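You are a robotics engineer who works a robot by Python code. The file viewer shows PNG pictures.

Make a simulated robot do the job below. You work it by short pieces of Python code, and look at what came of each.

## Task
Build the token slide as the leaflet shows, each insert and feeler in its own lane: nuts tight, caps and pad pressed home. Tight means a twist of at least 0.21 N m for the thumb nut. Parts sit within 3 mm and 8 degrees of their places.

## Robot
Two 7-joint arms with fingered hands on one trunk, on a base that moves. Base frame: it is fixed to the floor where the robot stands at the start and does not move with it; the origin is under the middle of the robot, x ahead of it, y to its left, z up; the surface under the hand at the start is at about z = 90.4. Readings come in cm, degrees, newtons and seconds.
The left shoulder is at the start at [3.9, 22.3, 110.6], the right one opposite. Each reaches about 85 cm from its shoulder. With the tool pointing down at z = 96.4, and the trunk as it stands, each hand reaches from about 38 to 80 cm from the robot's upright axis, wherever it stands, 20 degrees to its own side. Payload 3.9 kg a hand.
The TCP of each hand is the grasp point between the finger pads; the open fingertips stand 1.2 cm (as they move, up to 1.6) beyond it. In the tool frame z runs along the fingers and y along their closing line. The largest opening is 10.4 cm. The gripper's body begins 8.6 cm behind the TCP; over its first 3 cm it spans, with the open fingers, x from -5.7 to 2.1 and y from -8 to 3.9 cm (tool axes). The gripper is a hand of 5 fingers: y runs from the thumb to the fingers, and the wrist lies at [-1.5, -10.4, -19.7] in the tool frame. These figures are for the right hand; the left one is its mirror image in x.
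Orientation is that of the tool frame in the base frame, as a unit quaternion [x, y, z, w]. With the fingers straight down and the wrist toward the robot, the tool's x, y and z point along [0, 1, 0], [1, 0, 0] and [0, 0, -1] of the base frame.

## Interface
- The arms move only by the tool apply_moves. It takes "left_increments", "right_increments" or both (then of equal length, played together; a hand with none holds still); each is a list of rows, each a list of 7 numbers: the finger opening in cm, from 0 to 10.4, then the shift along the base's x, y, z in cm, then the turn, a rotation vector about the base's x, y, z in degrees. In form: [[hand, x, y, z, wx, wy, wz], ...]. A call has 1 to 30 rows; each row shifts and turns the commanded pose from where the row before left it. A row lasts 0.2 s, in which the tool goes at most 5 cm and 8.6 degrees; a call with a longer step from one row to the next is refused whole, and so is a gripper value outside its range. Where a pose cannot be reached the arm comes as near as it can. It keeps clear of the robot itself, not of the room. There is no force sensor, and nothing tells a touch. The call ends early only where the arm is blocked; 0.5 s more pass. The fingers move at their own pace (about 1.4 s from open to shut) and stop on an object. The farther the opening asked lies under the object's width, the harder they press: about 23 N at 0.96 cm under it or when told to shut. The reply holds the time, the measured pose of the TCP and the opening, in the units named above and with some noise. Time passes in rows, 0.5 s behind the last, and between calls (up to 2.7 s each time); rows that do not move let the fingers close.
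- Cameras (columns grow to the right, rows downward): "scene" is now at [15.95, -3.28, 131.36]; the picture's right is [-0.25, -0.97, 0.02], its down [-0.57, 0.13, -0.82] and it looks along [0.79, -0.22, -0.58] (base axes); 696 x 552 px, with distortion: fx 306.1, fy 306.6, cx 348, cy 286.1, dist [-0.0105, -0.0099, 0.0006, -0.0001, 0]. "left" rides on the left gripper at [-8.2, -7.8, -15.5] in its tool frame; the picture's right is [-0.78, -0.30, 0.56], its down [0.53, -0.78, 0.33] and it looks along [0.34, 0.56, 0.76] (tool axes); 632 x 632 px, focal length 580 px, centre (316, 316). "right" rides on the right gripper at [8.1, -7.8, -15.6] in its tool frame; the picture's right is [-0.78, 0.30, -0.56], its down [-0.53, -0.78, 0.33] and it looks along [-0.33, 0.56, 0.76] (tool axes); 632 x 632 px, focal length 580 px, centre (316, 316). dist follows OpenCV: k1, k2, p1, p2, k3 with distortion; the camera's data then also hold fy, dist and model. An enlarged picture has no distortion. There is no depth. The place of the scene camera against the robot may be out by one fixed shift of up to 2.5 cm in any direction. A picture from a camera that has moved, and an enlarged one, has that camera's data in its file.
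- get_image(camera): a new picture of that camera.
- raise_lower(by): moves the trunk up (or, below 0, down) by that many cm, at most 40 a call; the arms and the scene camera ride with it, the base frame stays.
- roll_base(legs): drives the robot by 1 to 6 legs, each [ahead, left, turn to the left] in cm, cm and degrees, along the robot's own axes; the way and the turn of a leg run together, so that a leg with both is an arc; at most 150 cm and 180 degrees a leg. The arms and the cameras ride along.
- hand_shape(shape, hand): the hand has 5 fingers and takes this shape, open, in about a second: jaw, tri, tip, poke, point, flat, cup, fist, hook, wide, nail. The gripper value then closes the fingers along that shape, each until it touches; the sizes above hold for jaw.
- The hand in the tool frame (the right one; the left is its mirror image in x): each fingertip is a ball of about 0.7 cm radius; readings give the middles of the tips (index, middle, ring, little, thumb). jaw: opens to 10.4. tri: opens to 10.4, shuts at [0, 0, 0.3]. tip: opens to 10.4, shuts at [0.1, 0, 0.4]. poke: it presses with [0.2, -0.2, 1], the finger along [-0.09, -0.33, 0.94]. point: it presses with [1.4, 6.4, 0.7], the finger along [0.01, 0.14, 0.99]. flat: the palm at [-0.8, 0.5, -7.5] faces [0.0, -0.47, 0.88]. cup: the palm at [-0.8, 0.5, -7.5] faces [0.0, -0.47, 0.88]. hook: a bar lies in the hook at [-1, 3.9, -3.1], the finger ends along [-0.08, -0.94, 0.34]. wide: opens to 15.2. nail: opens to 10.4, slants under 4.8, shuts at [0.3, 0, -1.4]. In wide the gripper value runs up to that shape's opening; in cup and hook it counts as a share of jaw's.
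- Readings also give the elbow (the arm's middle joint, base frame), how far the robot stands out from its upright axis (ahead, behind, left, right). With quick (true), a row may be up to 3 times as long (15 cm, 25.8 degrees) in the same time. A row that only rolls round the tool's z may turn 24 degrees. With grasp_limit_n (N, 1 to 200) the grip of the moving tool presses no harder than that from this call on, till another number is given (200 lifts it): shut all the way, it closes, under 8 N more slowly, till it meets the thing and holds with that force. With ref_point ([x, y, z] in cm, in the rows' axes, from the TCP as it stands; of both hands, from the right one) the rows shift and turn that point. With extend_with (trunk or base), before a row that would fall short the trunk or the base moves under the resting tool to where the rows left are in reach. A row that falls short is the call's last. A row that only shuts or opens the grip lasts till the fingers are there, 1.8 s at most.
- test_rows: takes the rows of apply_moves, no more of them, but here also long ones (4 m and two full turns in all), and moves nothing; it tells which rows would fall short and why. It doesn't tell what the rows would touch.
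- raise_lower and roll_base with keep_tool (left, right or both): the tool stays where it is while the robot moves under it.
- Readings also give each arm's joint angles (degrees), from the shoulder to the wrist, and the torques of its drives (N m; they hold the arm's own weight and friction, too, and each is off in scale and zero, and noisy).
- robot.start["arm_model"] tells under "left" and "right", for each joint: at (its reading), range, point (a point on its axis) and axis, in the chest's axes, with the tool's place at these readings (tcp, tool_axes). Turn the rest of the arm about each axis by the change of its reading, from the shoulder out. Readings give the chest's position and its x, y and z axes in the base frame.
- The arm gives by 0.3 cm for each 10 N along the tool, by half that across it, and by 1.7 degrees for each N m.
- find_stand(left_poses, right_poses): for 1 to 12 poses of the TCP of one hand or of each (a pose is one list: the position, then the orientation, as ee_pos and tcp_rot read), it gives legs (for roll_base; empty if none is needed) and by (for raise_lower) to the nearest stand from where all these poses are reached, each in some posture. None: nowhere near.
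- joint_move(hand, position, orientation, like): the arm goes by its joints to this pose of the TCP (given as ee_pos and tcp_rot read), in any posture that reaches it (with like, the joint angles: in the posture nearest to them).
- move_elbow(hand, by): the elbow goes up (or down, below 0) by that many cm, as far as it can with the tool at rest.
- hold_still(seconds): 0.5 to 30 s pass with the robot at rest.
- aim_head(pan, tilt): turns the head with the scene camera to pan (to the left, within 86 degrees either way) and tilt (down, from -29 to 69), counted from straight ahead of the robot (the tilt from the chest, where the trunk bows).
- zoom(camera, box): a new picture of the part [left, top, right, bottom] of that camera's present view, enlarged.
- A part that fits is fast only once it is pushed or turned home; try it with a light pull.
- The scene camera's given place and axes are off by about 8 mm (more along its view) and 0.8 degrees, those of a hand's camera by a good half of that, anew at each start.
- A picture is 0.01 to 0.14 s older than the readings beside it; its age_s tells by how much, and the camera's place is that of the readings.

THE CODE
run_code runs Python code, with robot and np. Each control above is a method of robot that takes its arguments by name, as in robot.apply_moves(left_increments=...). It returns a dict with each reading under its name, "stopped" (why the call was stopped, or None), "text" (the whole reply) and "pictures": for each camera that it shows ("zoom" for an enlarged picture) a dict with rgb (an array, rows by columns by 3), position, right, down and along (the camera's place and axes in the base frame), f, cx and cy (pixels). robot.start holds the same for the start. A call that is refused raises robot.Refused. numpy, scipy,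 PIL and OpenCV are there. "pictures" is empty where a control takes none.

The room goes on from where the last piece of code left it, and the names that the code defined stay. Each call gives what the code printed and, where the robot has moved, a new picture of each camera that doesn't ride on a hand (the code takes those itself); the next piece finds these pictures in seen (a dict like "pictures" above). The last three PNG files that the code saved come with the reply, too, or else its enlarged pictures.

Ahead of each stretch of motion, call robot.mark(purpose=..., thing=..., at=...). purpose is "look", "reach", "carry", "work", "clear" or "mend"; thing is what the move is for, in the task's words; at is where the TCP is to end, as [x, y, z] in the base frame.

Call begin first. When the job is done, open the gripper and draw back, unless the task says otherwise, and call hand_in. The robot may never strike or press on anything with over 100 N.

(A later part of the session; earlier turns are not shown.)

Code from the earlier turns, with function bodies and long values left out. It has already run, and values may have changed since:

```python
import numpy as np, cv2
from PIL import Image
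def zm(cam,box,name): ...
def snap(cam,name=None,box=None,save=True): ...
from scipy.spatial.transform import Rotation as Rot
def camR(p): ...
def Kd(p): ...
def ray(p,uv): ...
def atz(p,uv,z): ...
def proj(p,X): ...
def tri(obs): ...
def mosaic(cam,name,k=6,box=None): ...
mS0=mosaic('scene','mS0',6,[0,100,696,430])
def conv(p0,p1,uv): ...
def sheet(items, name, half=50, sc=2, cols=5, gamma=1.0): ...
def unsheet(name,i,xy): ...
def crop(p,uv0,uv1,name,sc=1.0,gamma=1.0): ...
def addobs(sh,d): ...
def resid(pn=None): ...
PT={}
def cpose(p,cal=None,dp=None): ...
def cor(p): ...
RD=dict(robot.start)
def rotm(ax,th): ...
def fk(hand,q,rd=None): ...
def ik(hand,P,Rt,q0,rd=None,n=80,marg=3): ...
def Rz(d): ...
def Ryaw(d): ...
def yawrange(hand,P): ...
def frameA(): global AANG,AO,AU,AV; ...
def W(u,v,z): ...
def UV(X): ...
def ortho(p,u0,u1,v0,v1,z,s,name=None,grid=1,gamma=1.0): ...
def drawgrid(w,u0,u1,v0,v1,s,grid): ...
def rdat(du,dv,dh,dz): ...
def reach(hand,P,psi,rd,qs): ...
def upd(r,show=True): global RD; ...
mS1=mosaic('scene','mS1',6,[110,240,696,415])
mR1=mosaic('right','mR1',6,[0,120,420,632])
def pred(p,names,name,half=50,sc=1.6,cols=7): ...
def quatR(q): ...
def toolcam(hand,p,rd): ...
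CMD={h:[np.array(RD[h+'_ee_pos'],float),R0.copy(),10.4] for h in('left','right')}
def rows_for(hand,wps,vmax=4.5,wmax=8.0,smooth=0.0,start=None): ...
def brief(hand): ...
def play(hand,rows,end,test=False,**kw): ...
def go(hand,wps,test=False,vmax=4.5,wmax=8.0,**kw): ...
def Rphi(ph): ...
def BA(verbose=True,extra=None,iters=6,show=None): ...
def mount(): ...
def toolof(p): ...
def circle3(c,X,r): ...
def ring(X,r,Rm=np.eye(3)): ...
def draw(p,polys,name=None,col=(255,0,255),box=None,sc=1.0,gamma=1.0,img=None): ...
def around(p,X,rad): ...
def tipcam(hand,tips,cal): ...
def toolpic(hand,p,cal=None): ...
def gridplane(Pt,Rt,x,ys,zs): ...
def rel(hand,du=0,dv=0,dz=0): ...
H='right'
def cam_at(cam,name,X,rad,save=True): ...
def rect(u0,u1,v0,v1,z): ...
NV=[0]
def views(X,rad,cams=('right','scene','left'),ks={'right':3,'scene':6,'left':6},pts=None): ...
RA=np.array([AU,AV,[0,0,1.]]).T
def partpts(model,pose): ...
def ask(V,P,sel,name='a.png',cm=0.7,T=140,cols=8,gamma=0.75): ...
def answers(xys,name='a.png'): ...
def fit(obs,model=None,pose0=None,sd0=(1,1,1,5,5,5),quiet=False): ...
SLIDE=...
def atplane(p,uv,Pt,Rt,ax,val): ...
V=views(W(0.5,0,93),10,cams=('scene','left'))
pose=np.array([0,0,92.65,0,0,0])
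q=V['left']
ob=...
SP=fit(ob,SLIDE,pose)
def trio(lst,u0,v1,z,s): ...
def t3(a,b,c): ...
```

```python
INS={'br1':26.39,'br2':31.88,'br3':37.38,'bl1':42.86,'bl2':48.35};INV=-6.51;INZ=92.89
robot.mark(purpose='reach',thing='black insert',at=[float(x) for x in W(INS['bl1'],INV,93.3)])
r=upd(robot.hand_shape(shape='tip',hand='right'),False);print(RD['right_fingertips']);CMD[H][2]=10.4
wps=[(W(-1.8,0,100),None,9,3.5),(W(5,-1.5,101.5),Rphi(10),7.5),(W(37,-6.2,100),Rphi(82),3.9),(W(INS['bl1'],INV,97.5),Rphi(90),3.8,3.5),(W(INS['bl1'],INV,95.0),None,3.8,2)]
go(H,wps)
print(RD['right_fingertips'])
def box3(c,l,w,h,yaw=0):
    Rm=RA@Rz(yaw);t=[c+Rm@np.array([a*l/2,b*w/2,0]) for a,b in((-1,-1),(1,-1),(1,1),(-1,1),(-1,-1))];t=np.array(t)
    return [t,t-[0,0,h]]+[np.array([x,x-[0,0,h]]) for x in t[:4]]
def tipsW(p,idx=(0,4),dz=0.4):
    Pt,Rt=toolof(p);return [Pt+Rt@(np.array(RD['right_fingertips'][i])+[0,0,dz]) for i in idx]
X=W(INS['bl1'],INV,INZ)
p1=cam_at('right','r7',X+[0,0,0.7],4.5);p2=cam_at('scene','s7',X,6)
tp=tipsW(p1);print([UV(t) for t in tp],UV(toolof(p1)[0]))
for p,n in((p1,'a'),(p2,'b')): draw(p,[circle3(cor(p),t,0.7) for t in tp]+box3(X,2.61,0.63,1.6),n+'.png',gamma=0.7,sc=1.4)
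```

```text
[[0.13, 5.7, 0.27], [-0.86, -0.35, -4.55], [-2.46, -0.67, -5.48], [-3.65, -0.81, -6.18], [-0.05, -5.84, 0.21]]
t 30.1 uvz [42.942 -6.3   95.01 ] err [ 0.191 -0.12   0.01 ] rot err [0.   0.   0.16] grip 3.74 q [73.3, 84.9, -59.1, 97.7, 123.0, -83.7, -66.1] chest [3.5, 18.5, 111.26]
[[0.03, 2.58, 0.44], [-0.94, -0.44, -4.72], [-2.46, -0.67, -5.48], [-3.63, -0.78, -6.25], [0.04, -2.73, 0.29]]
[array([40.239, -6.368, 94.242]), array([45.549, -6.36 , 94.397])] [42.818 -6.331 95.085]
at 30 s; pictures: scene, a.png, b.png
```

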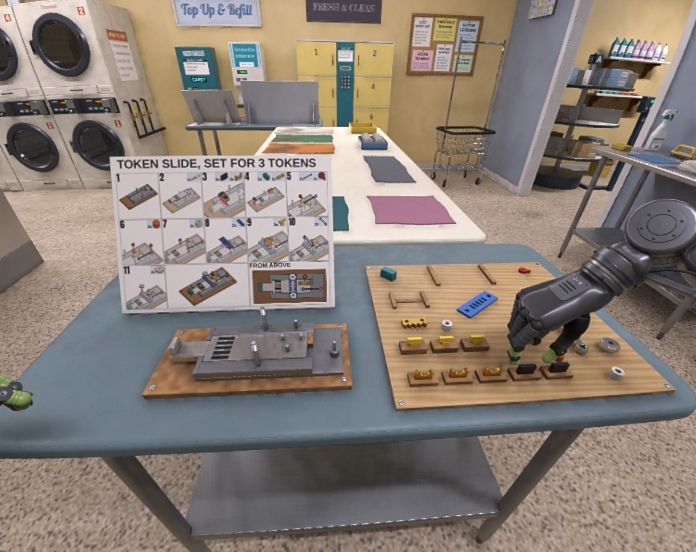

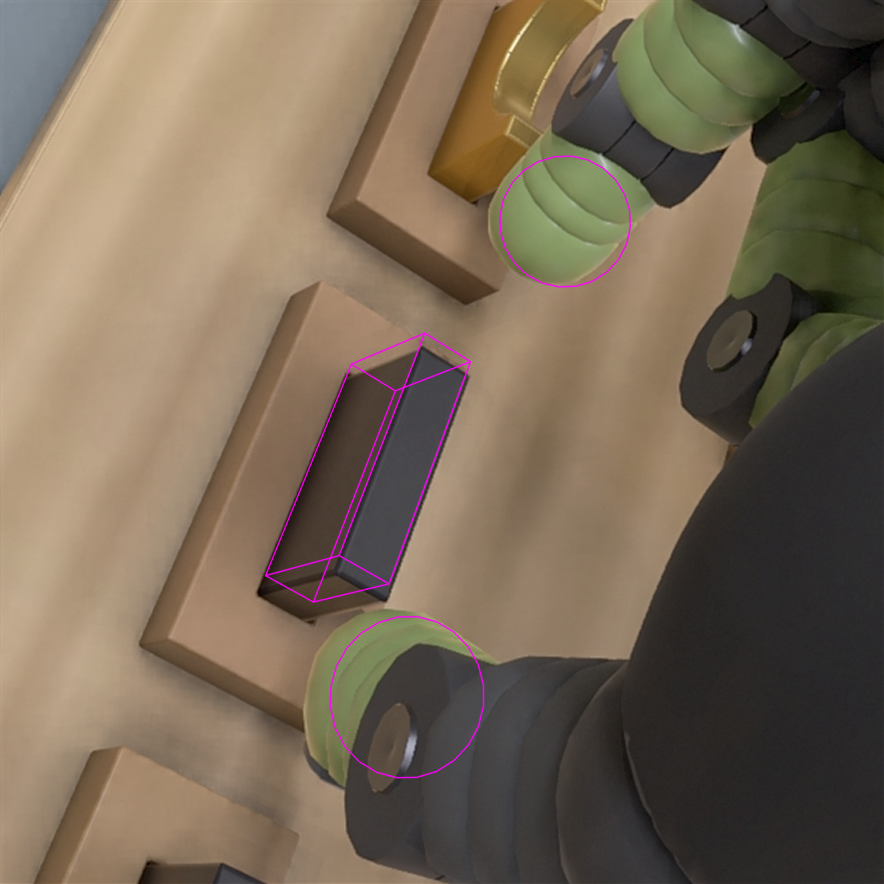

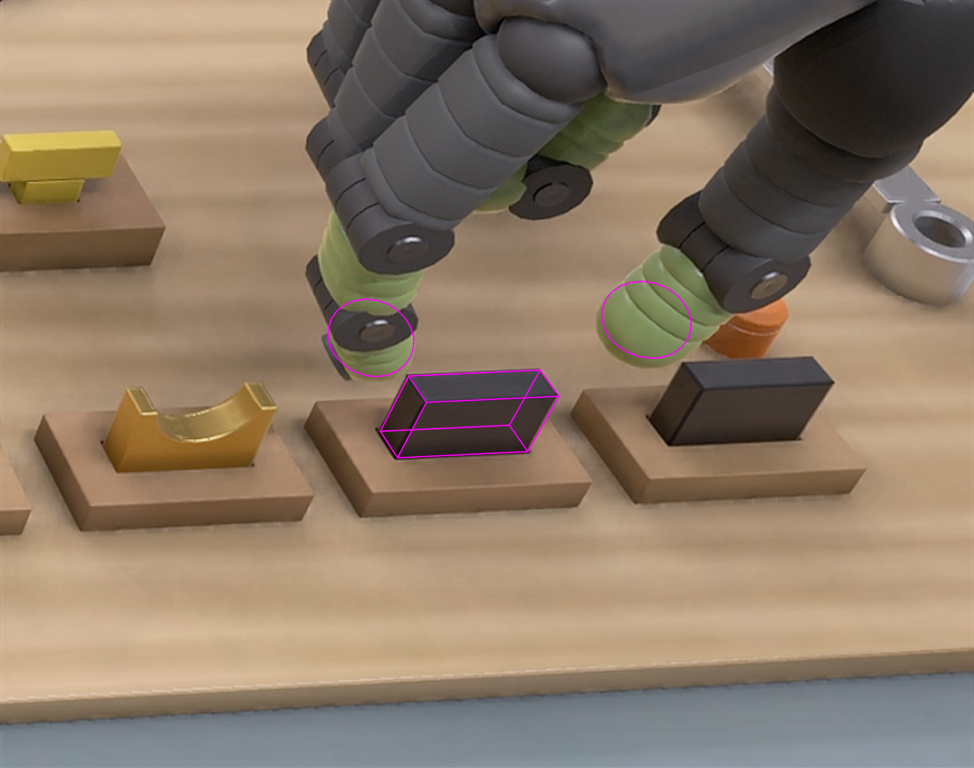

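```python
SHOW={}
def show(p,polys,name,sc=1.0,box=None,gamma=0.7,marks=None):
    if box is None: box=[0,0,p['rgb'].shape[1],p['rgb'].shape[0]]
    w=draw(p,polys,None,box=box,sc=sc,gamma=gamma)
    if marks:
        c=cor(p)
        for n,X in marks.items():
            x,y=np.round((proj(c,X)-box[:2])*sc).astype(int)
            cv2.circle(w,(int(x),int(y)),1,(0,255,0),-1);cv2.putText(w,n,(int(x)+7,int(y)-6),0,0.36,(0,255,0),1)
    Image.fromarray(w).save(name);SHOW[name[0]]=(p,np.array(box[:2],float),sc)
def clicks(k,**d):
    p,o,sc=SHOW[k];return [(p,n,o+np.array(xy,float)/sc) for n,xy in d.items()]
def boxpts(l,w,h,pre=''):
    d={}
    for n,(a,b) in dict(NL=(-1,-1),NR=(1,-1),FR=(1,1),FL=(-1,1)).items():
        d[pre+n]=np.array([a*l/2,b*w/2,0]);d[pre+n.lower()]=np.array([a*l/2,b*w/2,-h])
    return d
def setstatic(model,pose,pre):
    for n,X in partpts(model,pose).items(): PT[pre+n]=X
PINCH=np.array([0.12,-0.06,0.77])
def pinch_corr(p,target,pinch=None):
    Pt,Rt=toolof(p);d=target-(Pt+Rt@(PINCH if pinch is None else pinch))
    print('corr uvz',(RA.T@d).round(2));return d
INSM=boxpts(2.61,0.63,2.4)
setstatic(INSM,[INS['bl1'],INV,INZ,0,0,0],'i')
SHOW['a']=(p1,np.zeros(2),1.4)
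fit(clicks('a',iFL=(468,376),iNL=(421,347),iNR=(336,570),iFR=(387,599)))
d=pinch_corr(p1,W(INS['bl1'],INV,INZ-0.5))
assert np.abs(d[:2]).max()<0.45
G=CMD[H][0]+d;print('cmd offset',UV(G)-[INS['bl1'],INV,INZ])
go(H,[(G+[0,0,0.9],None,3.6,1.0),(G,None,3.4,1.0),(None,None,1.8)],grasp_limit_n=7)
print(RD['right_fingertips'])
p1=cam_at('right','r8',X,4);p2=cam_at('scene','s8',X,6)
tp=tipsW(p1)
for p,n in((p1,'a'),(p2,'b')): show(p,[circle3(cor(p),t,0.7) for t in tp]+box3(X,2.61,0.63,1.6),n+'.png',sc=1.2)
```

```text
pose [0. 0. 0. 0. 0. 0.] sd [1. 1. 1. 5. 5. 5.]
res r.iFL:0.01 r.iNL:0.01 r.iNR:0.01 r.iFR:0.01
r7 [-0.029  0.142  0.047  0.019  0.001 -0.002]
corr uvz [ 0.11 -0.01 -1.97]
cmd offset [ 0.115 -0.005  0.14 ]
t 32.3 uvz [43.147 -6.361 92.85 ] err [ 0.118 -0.199 -0.18 ] rot err [0.   0.   0.16] grip 2.37 q [71.0, 85.4, -60.3, 97.9, 122.9, -80.9, -68.4] chest [3.49, 18.5, 111.26]
[[0.02, 1.78, 0.46], [-0.89, -0.38, -5.3], [-2.48, -0.66, -6.08], [-3.56, -0.85, -6.69], [0.02, -1.9, 0.38]]
at 32 s; pictures: scene, a.png, b.png
```

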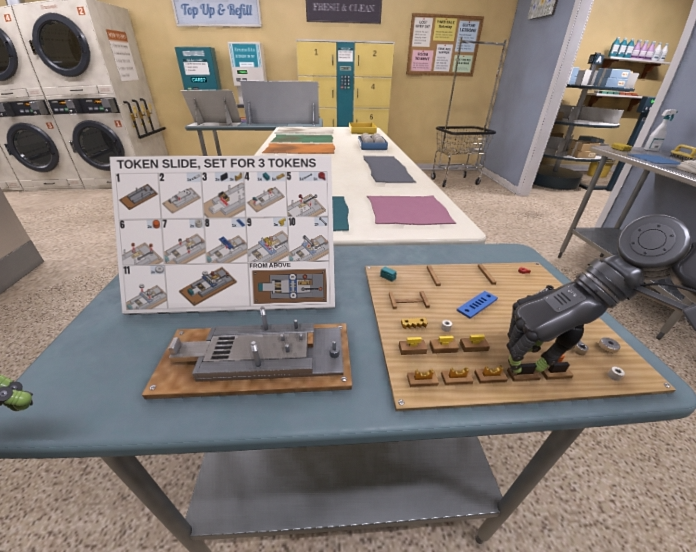

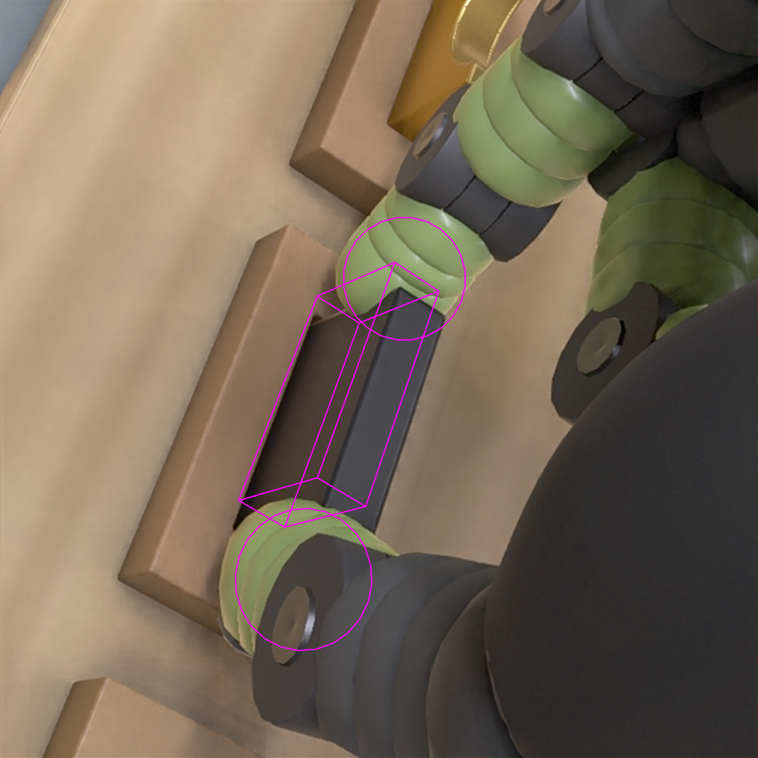

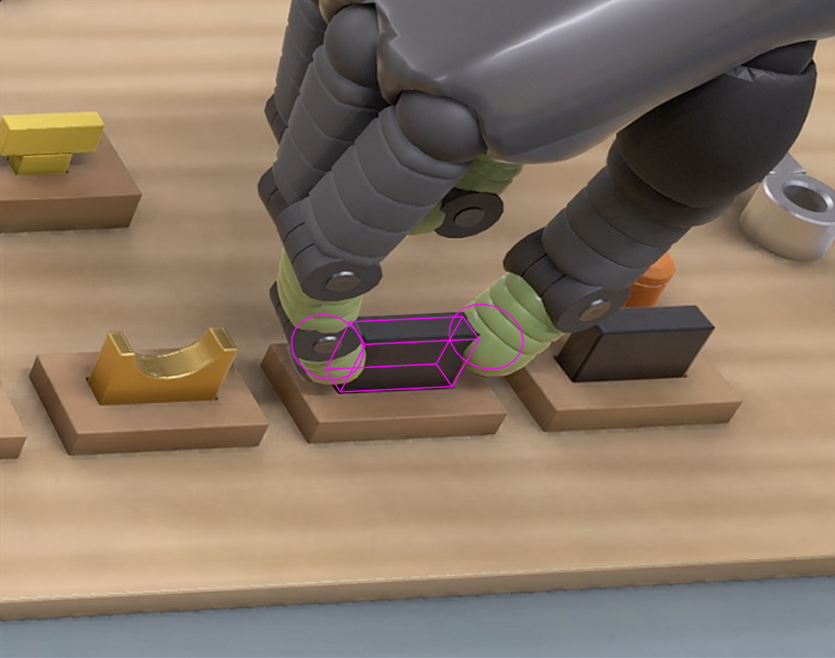

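```python
LANE={i+1:UV(partpts({'x':np.array([-4.983,2.1-1.05*i+0.015,0])},SP)['x']) for i in range(5)};print(LANE)
def carry_to(u,v,z,ph=None,zs=101.2,lift=2.2,vdown=2.0,via=None):
    s=UV(CMD[H][0]);e=np.array([u,v,z]);R1=CMD[H][1];R2=R1 if ph is None else Rphi(ph)
    d=(e-s)[:2];L=np.linalg.norm(d);d/=L
    rv=Rot.from_matrix(R2@R1.T).as_rotvec()
    def Rr(t): return Rot.from_rotvec(rv*t).as_matrix()@R1
    wps=[(W(s[0],s[1],s[2]+0.8),None,None,0.8),(W(s[0],s[1],s[2]+lift),None,None,1.5)]
    a=min(8,L*0.3);b=min(2.0,L*0.2)
    wps+=[(W(*(s[:2]+d*1.5),min(zs,s[2]+lift+2.5)),Rr(0.05),None,3),(W(*(s[:2]+d*a),zs),Rr(0.25),None),(W(*(e[:2]-d*b),zs),Rr(0.96),None),(W(u,v,max(z+0.5,zs-1.5)),R2,None,2.6),(W(u,v,z),None,None,vdown)]
    return wps
robot.mark(purpose='carry',thing='black insert',at=[float(x) for x in W(LANE[1][0],LANE[1][1],94.8)])
go(H,carry_to(LANE[1][0],LANE[1][1]+0.1,96.0))
print(RD['right_fingertips'])
for i in range(1,6):
    setstatic(boxpts(2.735,0.72,1.15),np.r_[LANE[i],0,0,0.3],'s%d'%i)
def look3(X,rr=2.6,rs=3.0,rl=2.6,polys=(),marks=None,cams='rsl',sc=1.25):
    NV[0]+=1;out={}
    for c,rad,n in(('right',rr,'a'),('scene',rs,'b'),('left',rl,'c')):
        if c[0] not in cams: continue
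        p=cam_at(c,c[0]+str(100+NV[0]),X,rad);out[c]=p
        b=around(p,X,rad);b=[max(0,b[0]),max(0,b[1]),min(p['rgb'].shape[1],b[2]),min(p['rgb'].shape[0],b[3])]
        show(p,list(polys),n+'.png',sc=min(640/(b[2]-b[0]),640/(b[3]-b[1])),box=b,marks=marks)
    return out
def slotpoly(i): return np.array([PT['s%d%s'%(i,n)] for n in('NL','NR','FR','FL','NL')])
V=look3(W(LANE[1][0],LANE[1][1]-0.6,93.9),marks={n:PT[n] for n in('s1NL','s1FR','s3NL','s3NR','s2NL','s2NR')})
```

```text
{1: array([-5.021,  2.062, 92.831]), 2: array([-5.016,  1.012, 92.825]), 3: array([-5.01 , -0.038, 92.819]), 4: array([-5.004, -1.088, 92.814]), 5: array([-4.998, -2.138, 92.808])}
t 36.9 uvz [-4.988  2.343 96.01 ] err [ 0.172 -0.068  0.01 ] rot err [-0.11  0.01  0.16] grip 2.43 q [92.4, 12.6, -73.3, 66.9, 97.0, -70.0, -27.5] chest [3.65, 18.75, 110.82]
[[0.02, 1.78, 0.46], [-0.85, -0.2, -5.93], [-2.45, -0.51, -6.45], [-3.73, -0.55, -7.02], [0.02, -1.9, 0.38]]
at 37 s; pictures: scene, a.png, b.png, c.png
```

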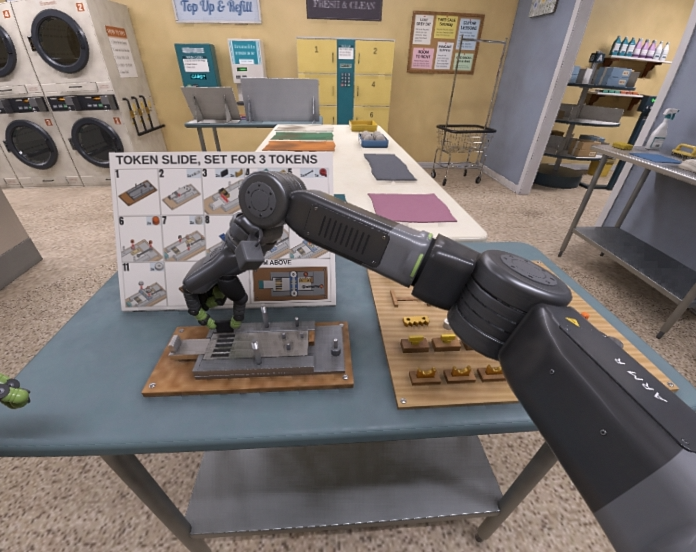

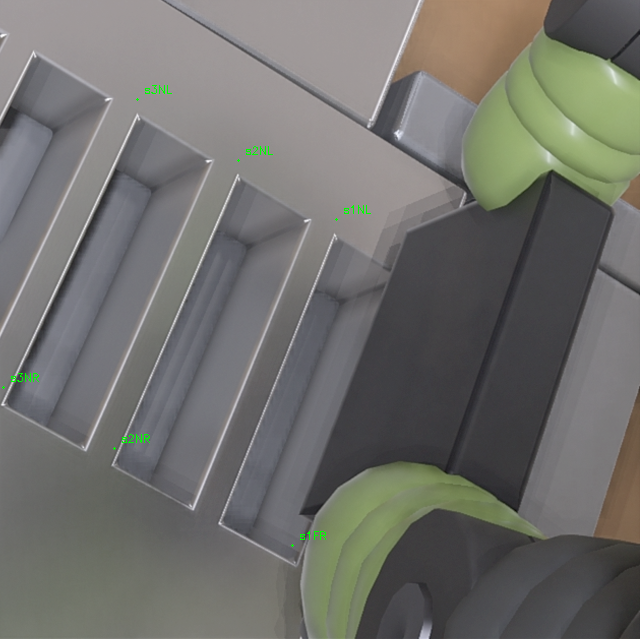

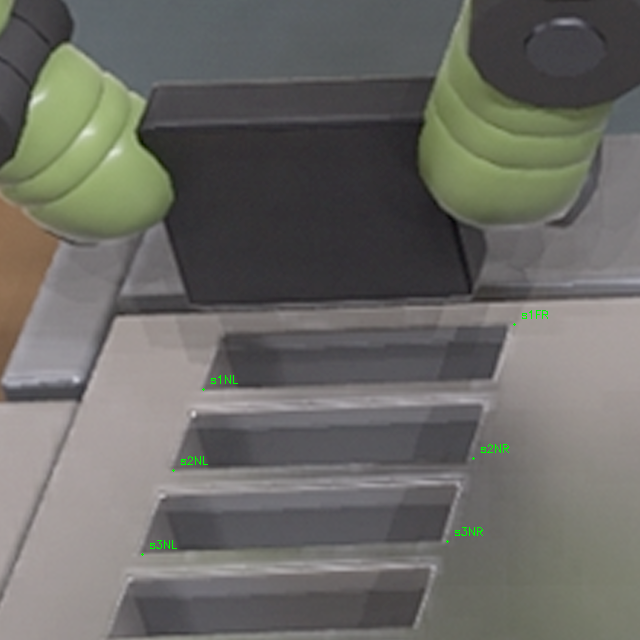

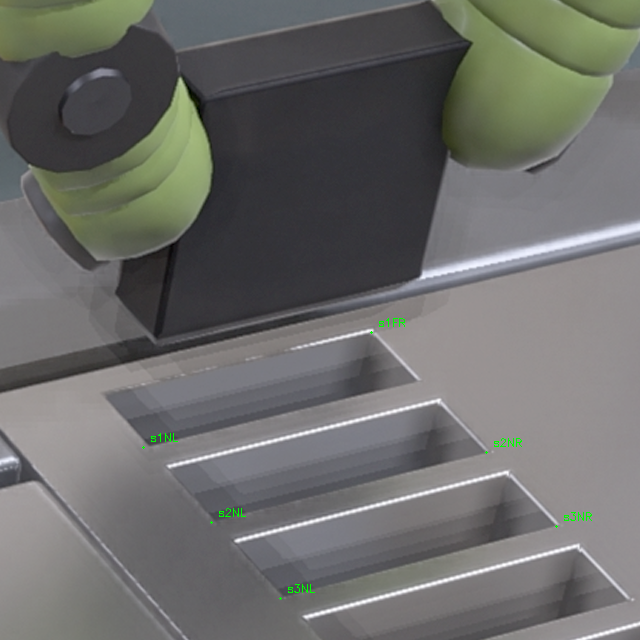

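```python
def heldfit(ob,model,pose0,**k):
    pose=fit(ob,model,pose0,**k);return pose,{n:UV(X) for n,X in partpts(model,pose).items()}
ob=clicks('a',s1NL=(335,235),s1NR=(219,523),s1FR=(297,564),s2NL=(238,175),s2NR=(112,465),s3NL=(138,115),s3NR=(2,405),s2FL=(311,220),NL=(551,170),FL=(614,209),nl=(407,231),nr=(300,513))
ob+=clicks('b',s1NL=(204,390),s1FR=(511,325),s2NL=(172,470),s2NR=(471,459),s3NR=(446,541),FL=(155,86),NL=(139,129),nl=(191,303),nr=(472,294))
ob+=clicks('c',s1FR=(373,331),s1FL=(104,394),s1NR=(419,381),s2NR=(487,452),s3NR=(558,525),s2FL=(167,465),NL=(207,100),NR=(470,42),FR=(430,1),nl=(158,340),nr=(420,276),fl=(117,292))
pose,Q=heldfit(ob,INSM,[-5,2.06,95.7,0,0,0]);print(Q)
for n in('nl','nr','NL'):
    X,e=tri([(cor(p),uv) for p,m,uv in ob if m==n]);print(n,UV(X),e)
Pt,Rt=toolof(V['right']);print(UV(Pt),UV(CMD[H][0]),Rt.T@(W(*pose[:3])-Pt))
```

```text
pose [-5.019  2.17  96.03   2.752  0.299  0.535] sd [0.011 0.014 0.012 0.32  0.292 0.367]
res r.s1NL:0.01 r.s1NR:0.02 r.s1FR:0.04 r.s2NL:0.02 r.s2NR:0.02 r.s3NL:0.01 r.s3NR:0.02 r.s2FL:0.05 r.NL:0.04 r.FL:0.05 r.nl:0.05 r.nr:0.05 s.s1NL:0.03 s.s1FR:0.02 s.s2NL:0.01 s.s2NR:0.01 s.s3NR:0.01 s.FL:0.06 s.NL:0.04 s.nl:0.07 s.nr:0.07 l.s1FR:0.01 l.s1FL:0.02 l.s1NR:0.02 l.s2NR:0.02 l.s3NR:0.01 l.s2FL:0.03 l.NL:0.05 l.NR:0.08 l.FR:0.09 l.nl:0.07 l.nr:0.09 l.fl:0.07
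r104 [-0.064  0.124  0.047 -0.083  0.011  0.031]
s104 [-0.025 -0.007  0.026 -0.01   0.009 -0.014]
l104 [-0.125  0.166  0.135  0.018  0.01   0.037]
{'NL': array([-6.321,  1.843, 96.022]), 'nl': array([-6.334,  1.958, 93.625]), 'NR': array([-3.711,  1.867, 96.008]), 'nr': array([-3.724,  1.982, 93.611]), 'FR': array([-3.717,  2.496, 96.039]), 'fr': array([-3.73 ,  2.611, 93.642]), 'FL': array([-6.326,  2.472, 96.052]), 'fl': array([-6.34 ,  2.587, 93.655])}
nl [-6.333  1.904 93.729] [0.007, 0.016, 0.021]
nr [-3.733  1.914 93.738] [0.012, 0.013, 0.006]
NL [-6.304  1.871 95.966] [0.006, 0.015, 0.018]
[-5.154  2.308 95.976] [-5.021  2.162 96.   ] [ 0.139 -0.135 -0.053]
at 37 s; pictures: none, as the robot has not moved
```

```python
INSM=boxpts(2.61,0.63,2.25)
pose,Q=heldfit(ob,INSM,pose,quiet=True);bc=np.mean([Q[n] for n in('nl','nr','fl','fr')],0);print(pose,bc,LANE[1])
d=LANE[1]-bc
go(H,[(rel(H,d[0],d[1],-0.45),Rphi(90),None,0.5),(rel(H,d[0],d[1],d[2]+0.05),None,None,0.4),(rel(H,d[0],d[1],d[2]-0.6),None,None,0.35)])
print(RD['right_fingertips'])
V=look3(W(LANE[1][0],LANE[1][1]-0.3,93.3),cams='rl')
```

```text
[-5.015  2.207 95.955  0.824  0.468  0.883] [-5.034  2.239 93.705] [-5.021  2.062 92.831]
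t 37.9 uvz [-5.064  2.002 94.65 ] err [0.028 0.051 0.125] rot err [-0.1   0.13  0.16] grip 2.45 q [91.0, 13.0, -73.7, 68.1, 96.0, -68.9, -27.1] chest [3.66, 18.75, 110.82]
[[0.05, 1.79, 0.32], [-0.85, -0.2, -5.93], [-2.45, -0.51, -6.45], [-3.73, -0.55, -7.02], [0.02, -1.9, 0.38]]
at 38 s; pictures: scene, a.png, c.png
```

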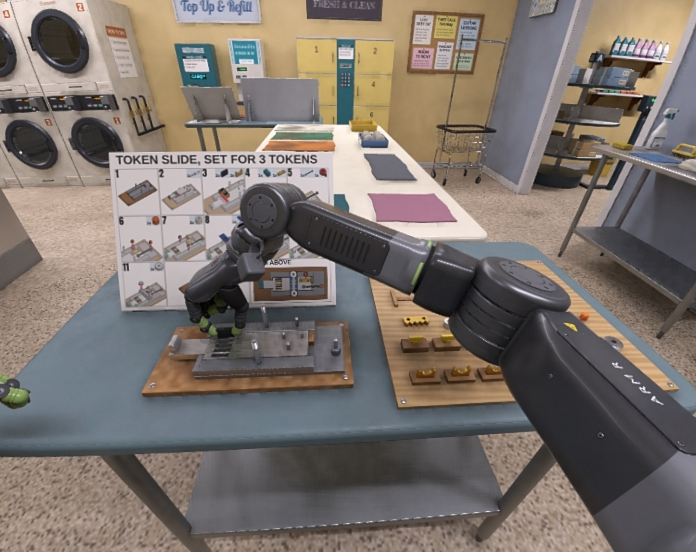

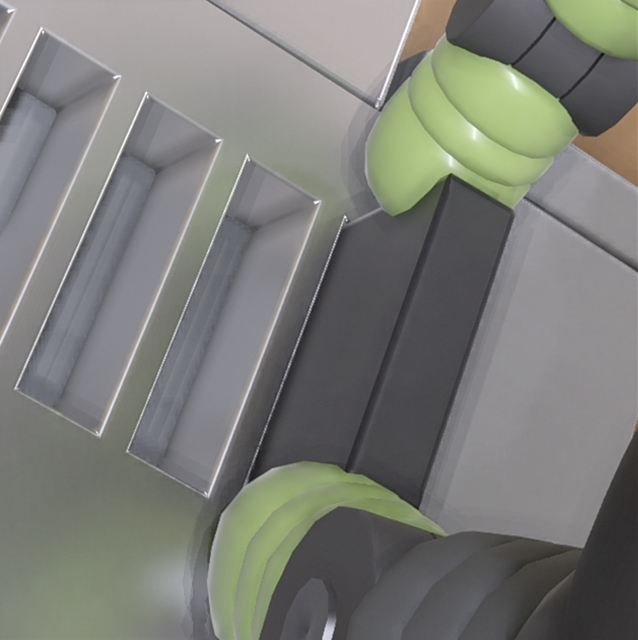

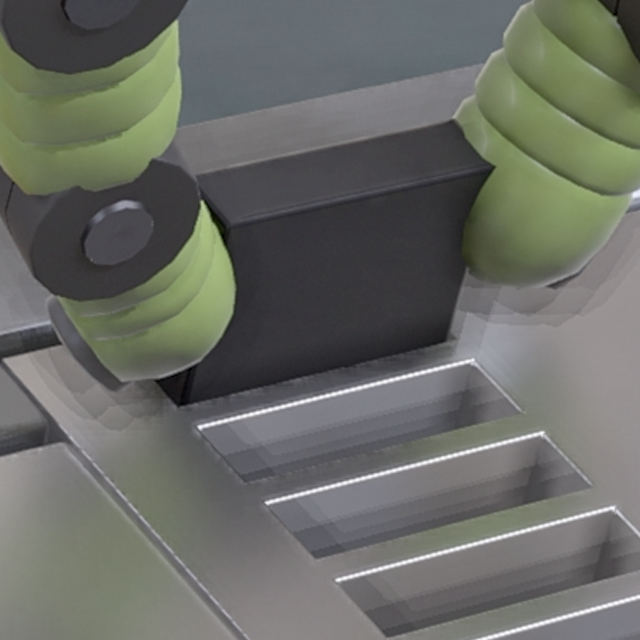

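```python
def travel(u,v,z,ph,grip,open_to,zs=101.0,up=2.0,thing='',prev='',vdown=1.5):
    s=UV(CMD[H][0]);e=np.array([u,v,z]);R1=CMD[H][1];R2=Rphi(ph)
    d=(e-s)[:2];L=np.linalg.norm(d);d/=L
    rv=Rot.from_matrix(R2@R1.T).as_rotvec()
    def Rr(t): return Rot.from_rotvec(rv*t).as_matrix()@R1
    w1=[(None,None,open_to),(W(s[0],s[1],s[2]+up),None,None,1.2)]
    a=min(5,L*0.3);b=min(4.0,L*0.25);zt=max(z+4.5,min(zs,99))
    w2=[(W(*(s[:2]+d*0.6),max(s[2]+up+0.5,zs-1.5)),Rr(0.02),None,3),(W(*(s[:2]+d*a),zs),Rr(0.15),None),(W(*(s[:2]+d*(L*0.55)),zs),Rr(0.6),grip),(W(*(e[:2]-d*b),zt),Rr(0.95),grip),(W(u,v,z+2.6),R2,None,3),(W(u,v,z),None,None,vdown)]
    robot.mark(purpose='clear',thing=prev,at=[float(x) for x in w1[-1][0]])
    go(H,w1)
    robot.mark(purpose='reach',thing=thing,at=[float(x) for x in W(u,v,z)])
    go(H,w2)
def grasp_view(X,polys,rad=3.0,cams='rs'):
    out={};NV[0]+=1
    p1=cam_at('right','r%d'%(100+NV[0]),X,rad);out['right']=p1
    show(p1,polys,'a.png',sc=1.0)
    if 's' in cams:
        p2=cam_at('scene','s%d'%(100+NV[0]),X,rad);out['scene']=p2;b=around(p2,X,rad+0.5)
        show(p2,polys,'b.png',box=b,sc=500/(b[2]-b[0]))
    return out
travel(INS['br1']+0.1,INV,93.28,90,3.7,3.5,thing='brass insert',prev='black insert')
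X=W(INS['br1'],INV,INZ);V=grasp_view(X,box3(X,2.61,0.63,1.6))
p=cam_at('left','tmp',W(-5,2,93.3),2.6);show(p,box3(W(*LANE[1][:2],93.92),2.61,0.63,1.1),'c.png',sc=0.8)
```

```text
t 39.8 uvz [-5.029  1.979 96.66 ] err [-0.002  0.021  0.135] rot err [-0.1   0.13  0.16] grip 3.64 q [92.7, 12.6, -72.6, 67.6, 96.7, -70.7, -26.6] chest [3.64, 18.75, 110.82]
t 43.7 uvz [26.569 -6.516 93.29 ] err [-0.021 -0.076  0.01 ] rot err [0.   0.   0.16] grip 3.76 q [77.8, 68.3, -63.3, 110.4, 110.4, -72.6, -40.1] chest [3.63, 18.59, 110.98]
at 44 s; pictures: scene, a.png, b.png, c.png
```

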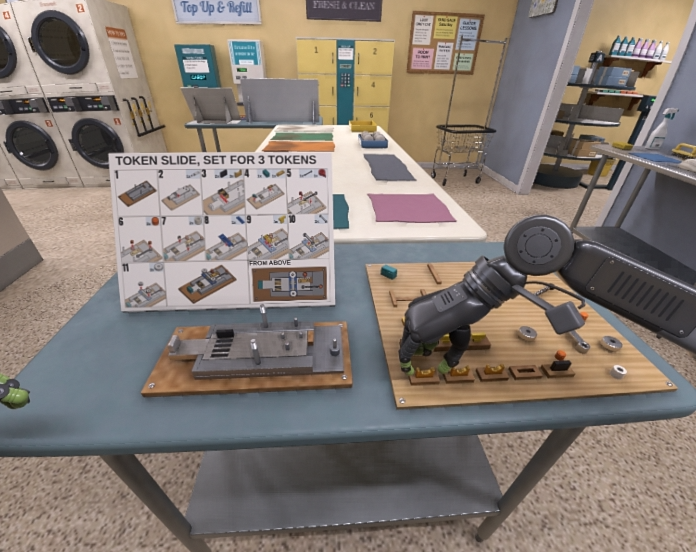

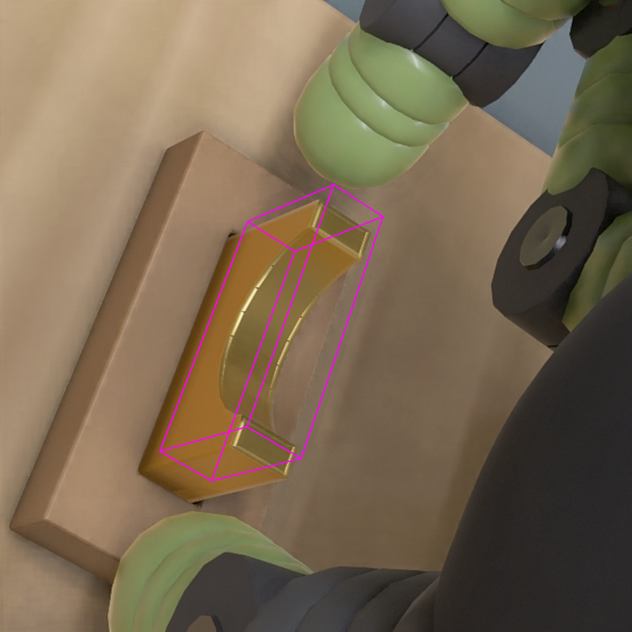

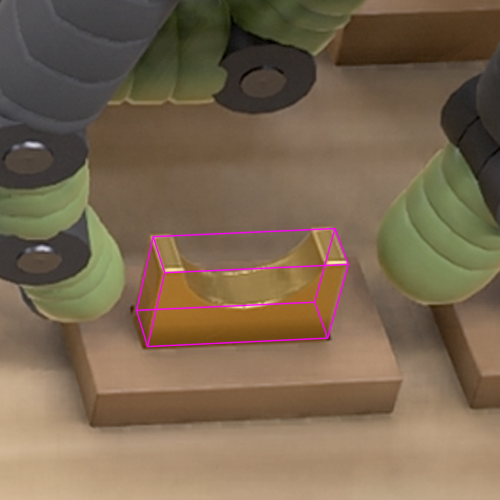

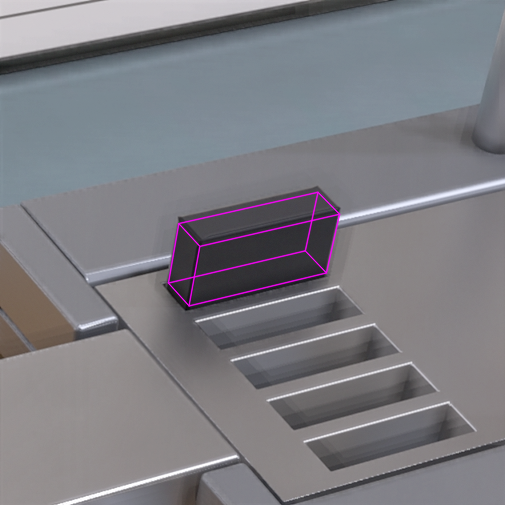

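```python
def intool(k,xys,ztop,dz=-0.05):
    """mean of clicked points (on a level plane at ztop) in the tool frame, using the commanded height"""
    p,o,sc=SHOW[k];q=toolpic('right',p);zt=CMD[H][0][2]+dz-ztop;out=[]
    for xy in xys:
        oo,v=ray(q,o+np.array(xy,float)/sc);out.append(oo+v*(zt-oo[2])/v[2])
    out=np.array(out);print('in tool',out.round(2).tolist(),'mean',out.mean(0).round(2));return out
def center_close(c,close,limit,pinch=None,tol=0.45,dead=0.07,dz=0):
    pinch=PINCH if pinch is None else pinch
    e=np.array([c[0]-pinch[0],c[1]-pinch[1],0]);assert np.abs(e).max()<tol,e
    d=CMD[H][1]@e+[0,0,dz];print('centre by uv',(RA.T@d).round(2))
    w=[(CMD[H][0]+d,None,None)] if np.abs(d).max()>dead else []
    go(H,w+[(None,None,close)],grasp_limit_n=limit);print(RD['right_fingertips'][0],RD['right_fingertips'][4])
c=intool('a',[(320,200),(369,231),(290,478),(236,445)],INZ).mean(0)
center_close(c,1.8,7,dead=0.12)
robot.mark(purpose='carry',thing='brass insert',at=[float(x) for x in W(LANE[2][0],LANE[2][1],94.5)])
go(H,carry_to(LANE[2][0],LANE[2][1]-0.05,95.85))
def lanemarks(i,ns=None): return {n:PT[n] for j in range(i,6) for n in('s%dNL'%j,'s%dNR'%j) if j<i+2}
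V=look3(W(LANE[2][0],LANE[2][1]-0.6,93.7),rr=2.4,rl=2.4,rs=2.6,marks=lanemarks(2))
```

```text
in tool [[0.49, 1.14, 0.34], [-0.13, 1.14, 0.34], [-0.16, -1.44, 0.34], [0.46, -1.43, 0.34]] mean [ 0.16 -0.15  0.34]
centre by uv [ 0.09 -0.04  0.  ]
t 44.9 uvz [26.547 -6.51  93.27 ] err [-0.011 -0.056 -0.01 ] rot err [0.   0.   0.16] grip 2.52 q [77.8, 68.3, -63.3, 110.4, 110.4, -72.5, -40.1] chest [3.64, 18.6, 110.98]
[0.12, 1.77, 0.42] [-0.02, -1.85, 0.12]
t 48.6 uvz [-5.188  1.02  95.91 ] err [0.09  0.158 0.06 ] rot err [-0.11  0.01  0.16] grip 2.36 q [91.5, 13.3, -72.9, 70.6, 95.4, -69.7, -24.6] chest [3.61, 18.71, 111.06]
at 49 s; pictures: scene, a.png, b.png, c.png
```

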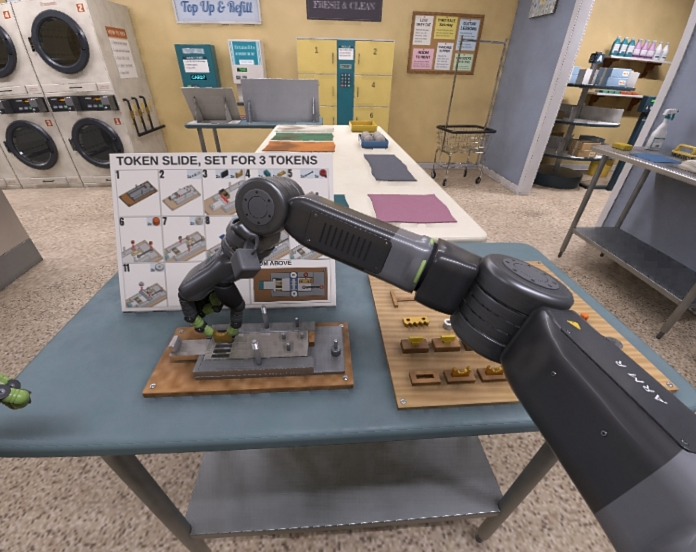

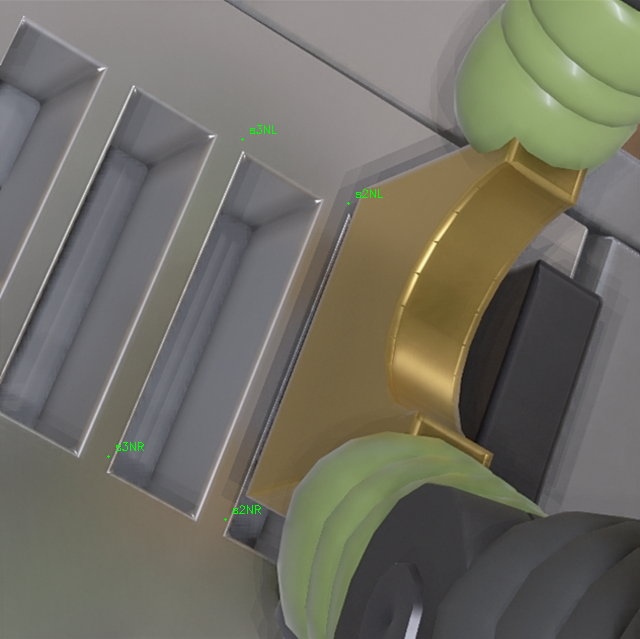

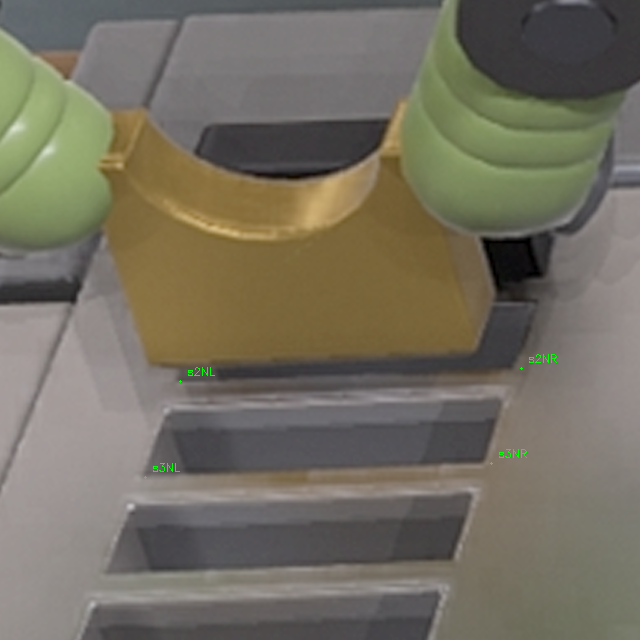

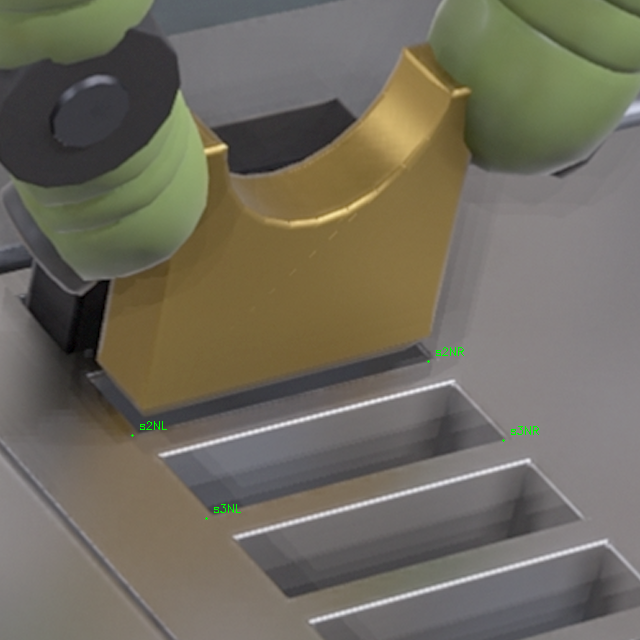

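```python
def insert_lane(ob,i,depth=0.8,model=None,target=None,maxc=0.45):
    model=model or INSM;target=LANE[i] if target is None else target
    pose,Q=heldfit(ob,model,[target[0],target[1],CMD[H][0][2]-0.3,0,0,0])
    bc=np.mean([Q[n] for n in('nl','nr','fl','fr')],0);d=target-bc;print('bottom',bc,'corr',d)
    assert np.abs(d[:2]).max()<maxc and -1.3<d[2]<-0.03
    dy=-pose[5]*0.7 if abs(pose[5])>1.0 else 0
    R2=Rz(dy)@CMD[H][1]
    go(H,[(rel(H,d[0],d[1],min(0,d[2]+0.25)),R2,None,0.4),(rel(H,d[0],d[1],d[2]-0.1),None,None,0.25),(rel(H,d[0],d[1],d[2]-depth),None,None,0.4)])
    print(RD['right_fingertips'][0],RD['right_fingertips'][4]);return pose
ob=clicks('a',s3NL=(244,152),s3NR=(108,471),s3FL=(323,199),s3FR=(196,519),s2NR=(224,535),s4NL=(134,86),s4FR=(79,457),NL=(518,137),FL=(585,171),nr=(247,497))
ob+=clicks('b',s3NL=(141,478),s3NR=(488,463),s3FR=(507,398),s2FR=(535,301),s4NR=(456,559),nl=(149,364),nr=(476,349))
ob+=clicks('c',s3FL=(159,454),s3FR=(454,381),s3NR=(506,439),s2FL=(86,375),s4FR=(530,459),s4FL=(234,536),nl=(143,415),nr=(429,334),fl=(96,358),NR=(469,91),FR=(429,43))
insert_lane(ob,2)
V=look3(W(LANE[2][0],LANE[2][1]-0.3,93.3),cams='rl',rr=2.4,rl=2.4)
```

```text
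pose [-5.211  0.895 95.325 -0.357 -1.531 -0.304] sd [0.017 0.015 0.014 0.456 0.596 0.58 ]
res r.s3NL:0.02 r.s3NR:0.03 r.s3FL:0.04 r.s3FR:0.04 r.s2NR:0.03 r.s4NL:0.03 r.s4FR:0.05 r.NL:0.06 r.FL:0.01 r.nr:0.02 s.s3NL:0.03 s.s3NR:0.03 s.s3FR:0.02 s.s2FR:0.02 s.s4NR:0.01 s.nl:0.06 s.nr:0.03 l.s3FL:0.01 l.s3FR:0.00 l.s3NR:0.03 l.s2FL:0.01 l.s4FR:0.01 l.s4FL:0.02 l.nl:0.04 l.nr:0.05 l.fl:0.06 l.NR:0.08 l.FR:0.03
r107 [-0.068  0.108  0.022 -0.037  0.01  -0.011]
s107 [ 0.01  -0.01  -0.017 -0.016  0.021 -0.032]
l107 [-0.072  0.1    0.036  0.008  0.006  0.03 ]
bottom [-5.151  0.881 93.076] corr [ 0.136  0.131 -0.251]
t 50.1 uvz [-5.042  1.161 94.86 ] err [0.098 0.146 0.061] rot err [-0.1   0.13  0.16] grip 2.35 q [90.4, 13.9, -73.0, 71.1, 94.9, -69.1, -25.0] chest [3.62, 18.72, 111.06]
[-0.02, 1.79, 0.41] [0.01, -1.93, 0.38]
at 50 s; pictures: scene, a.png, c.png
```

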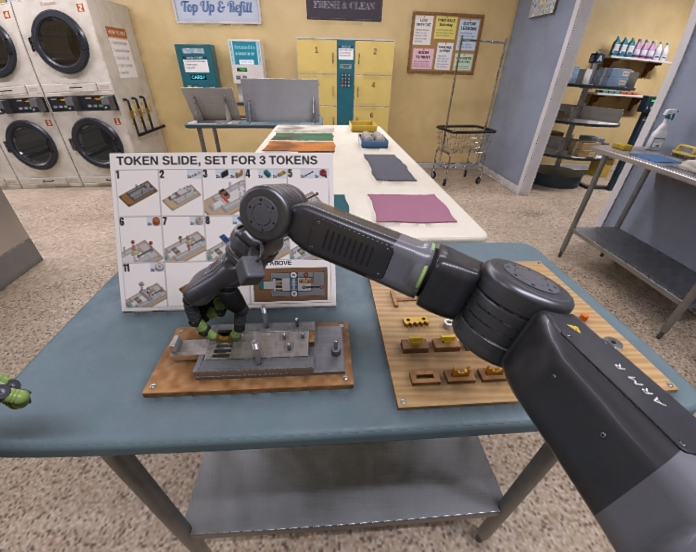

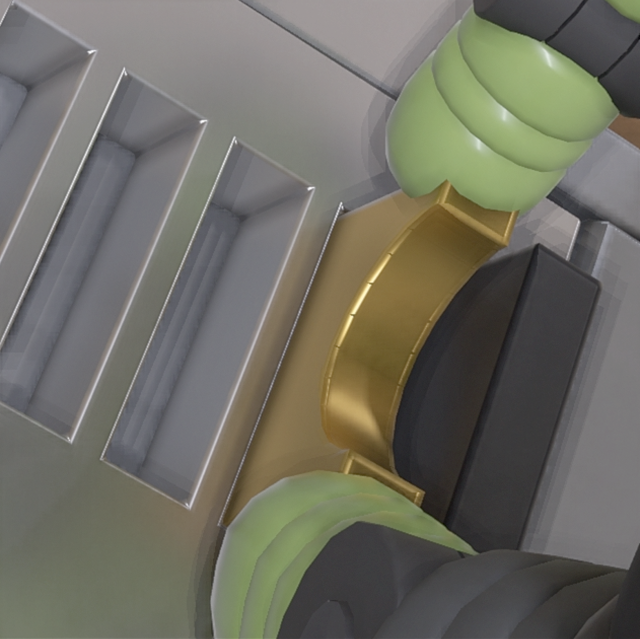

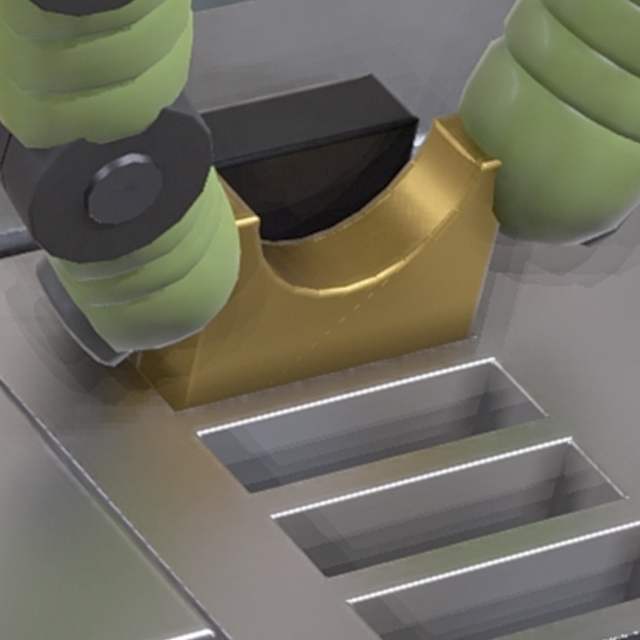

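```python
travel(INS['br2']+0.17,INV-0.03,93.25,90,3.7,3.5,thing='brass insert',prev='brass insert')
X=W(INS['br2'],INV,INZ);V=grasp_view(X,[],cams='r')
p=cam_at('left','tmp',W(-5,1,93.3),2.6);show(p,box3(W(*LANE[2][:2],94.0),2.61,0.63,1.18),'c.png',sc=0.7)
```

```text
t 52.2 uvz [-4.891  1.17  96.79 ] err [ 0.078 -0.004 -0.009] rot err [-0.1   0.13  0.16] grip 3.47 q [92.7, 13.6, -73.1, 70.2, 96.6, -70.3, -24.8] chest [3.61, 18.71, 111.09]
t 56.1 uvz [32.037 -6.496 93.37 ] err [0.046 0.005 0.12 ] rot err [0.   0.   0.16] grip 3.68 q [77.9, 75.7, -63.8, 108.3, 115.9, -74.6, -49.1] chest [3.74, 18.62, 110.65]
at 56 s; pictures: scene, a.png, c.png
```

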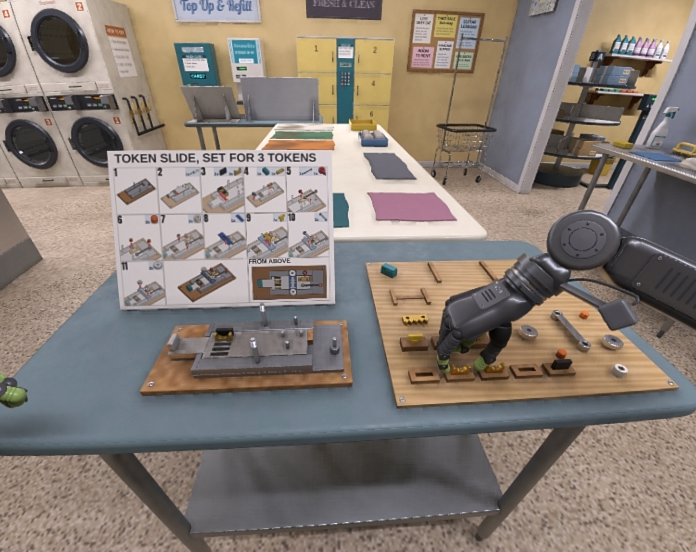

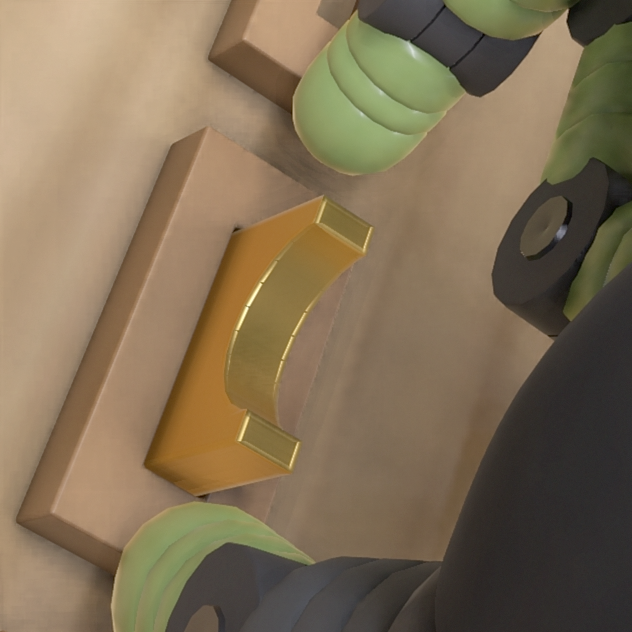

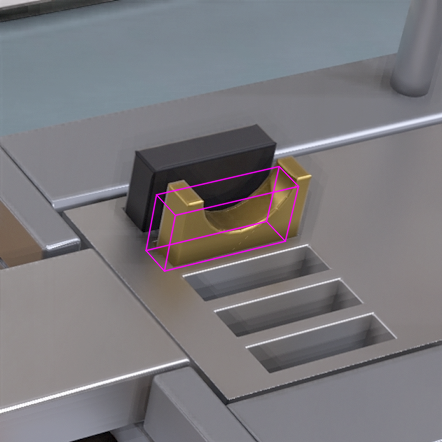

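```python
c=intool('a',[(325,196),(374,227),(292,472),(238,441)],INZ).mean(0)
center_close(c,1.8,7,dead=0.15)
robot.mark(purpose='carry',thing='brass insert',at=[float(x) for x in W(LANE[3][0],LANE[3][1],94.8)])
go(H,carry_to(LANE[3][0]+0.12,LANE[3][1]+0.04,96.0))
V=look3(W(LANE[3][0],LANE[3][1]-0.6,93.7),rr=2.4,rl=2.4,rs=2.6,marks=lanemarks(3))
```

```text
in tool [[0.44, 1.07, 0.31], [-0.17, 1.08, 0.31], [-0.17, -1.51, 0.31], [0.45, -1.51, 0.31]] mean [ 0.14 -0.22  0.31]
centre by uv [ 0.16 -0.02  0.  ]
t 57.7 uvz [32.035 -6.486 93.32 ] err [0.102 0.155 0.07 ] rot err [0.   0.   0.16] grip 2.2 q [77.8, 75.8, -63.8, 108.2, 116.0, -74.5, -49.3] chest [3.74, 18.66, 110.65]
[0.09, 1.69, 0.39] [-0.05, -2.04, 0.26]
t 61.8 uvz [-4.952  0.078 96.14 ] err [0.087 0.047 0.14 ] rot err [-0.11  0.01  0.16] grip 2.15 q [91.9, 14.6, -73.4, 73.6, 95.5, -69.3, -22.6] chest [3.78, 18.79, 110.93]
at 62 s; pictures: scene, a.png, b.png, c.png
```

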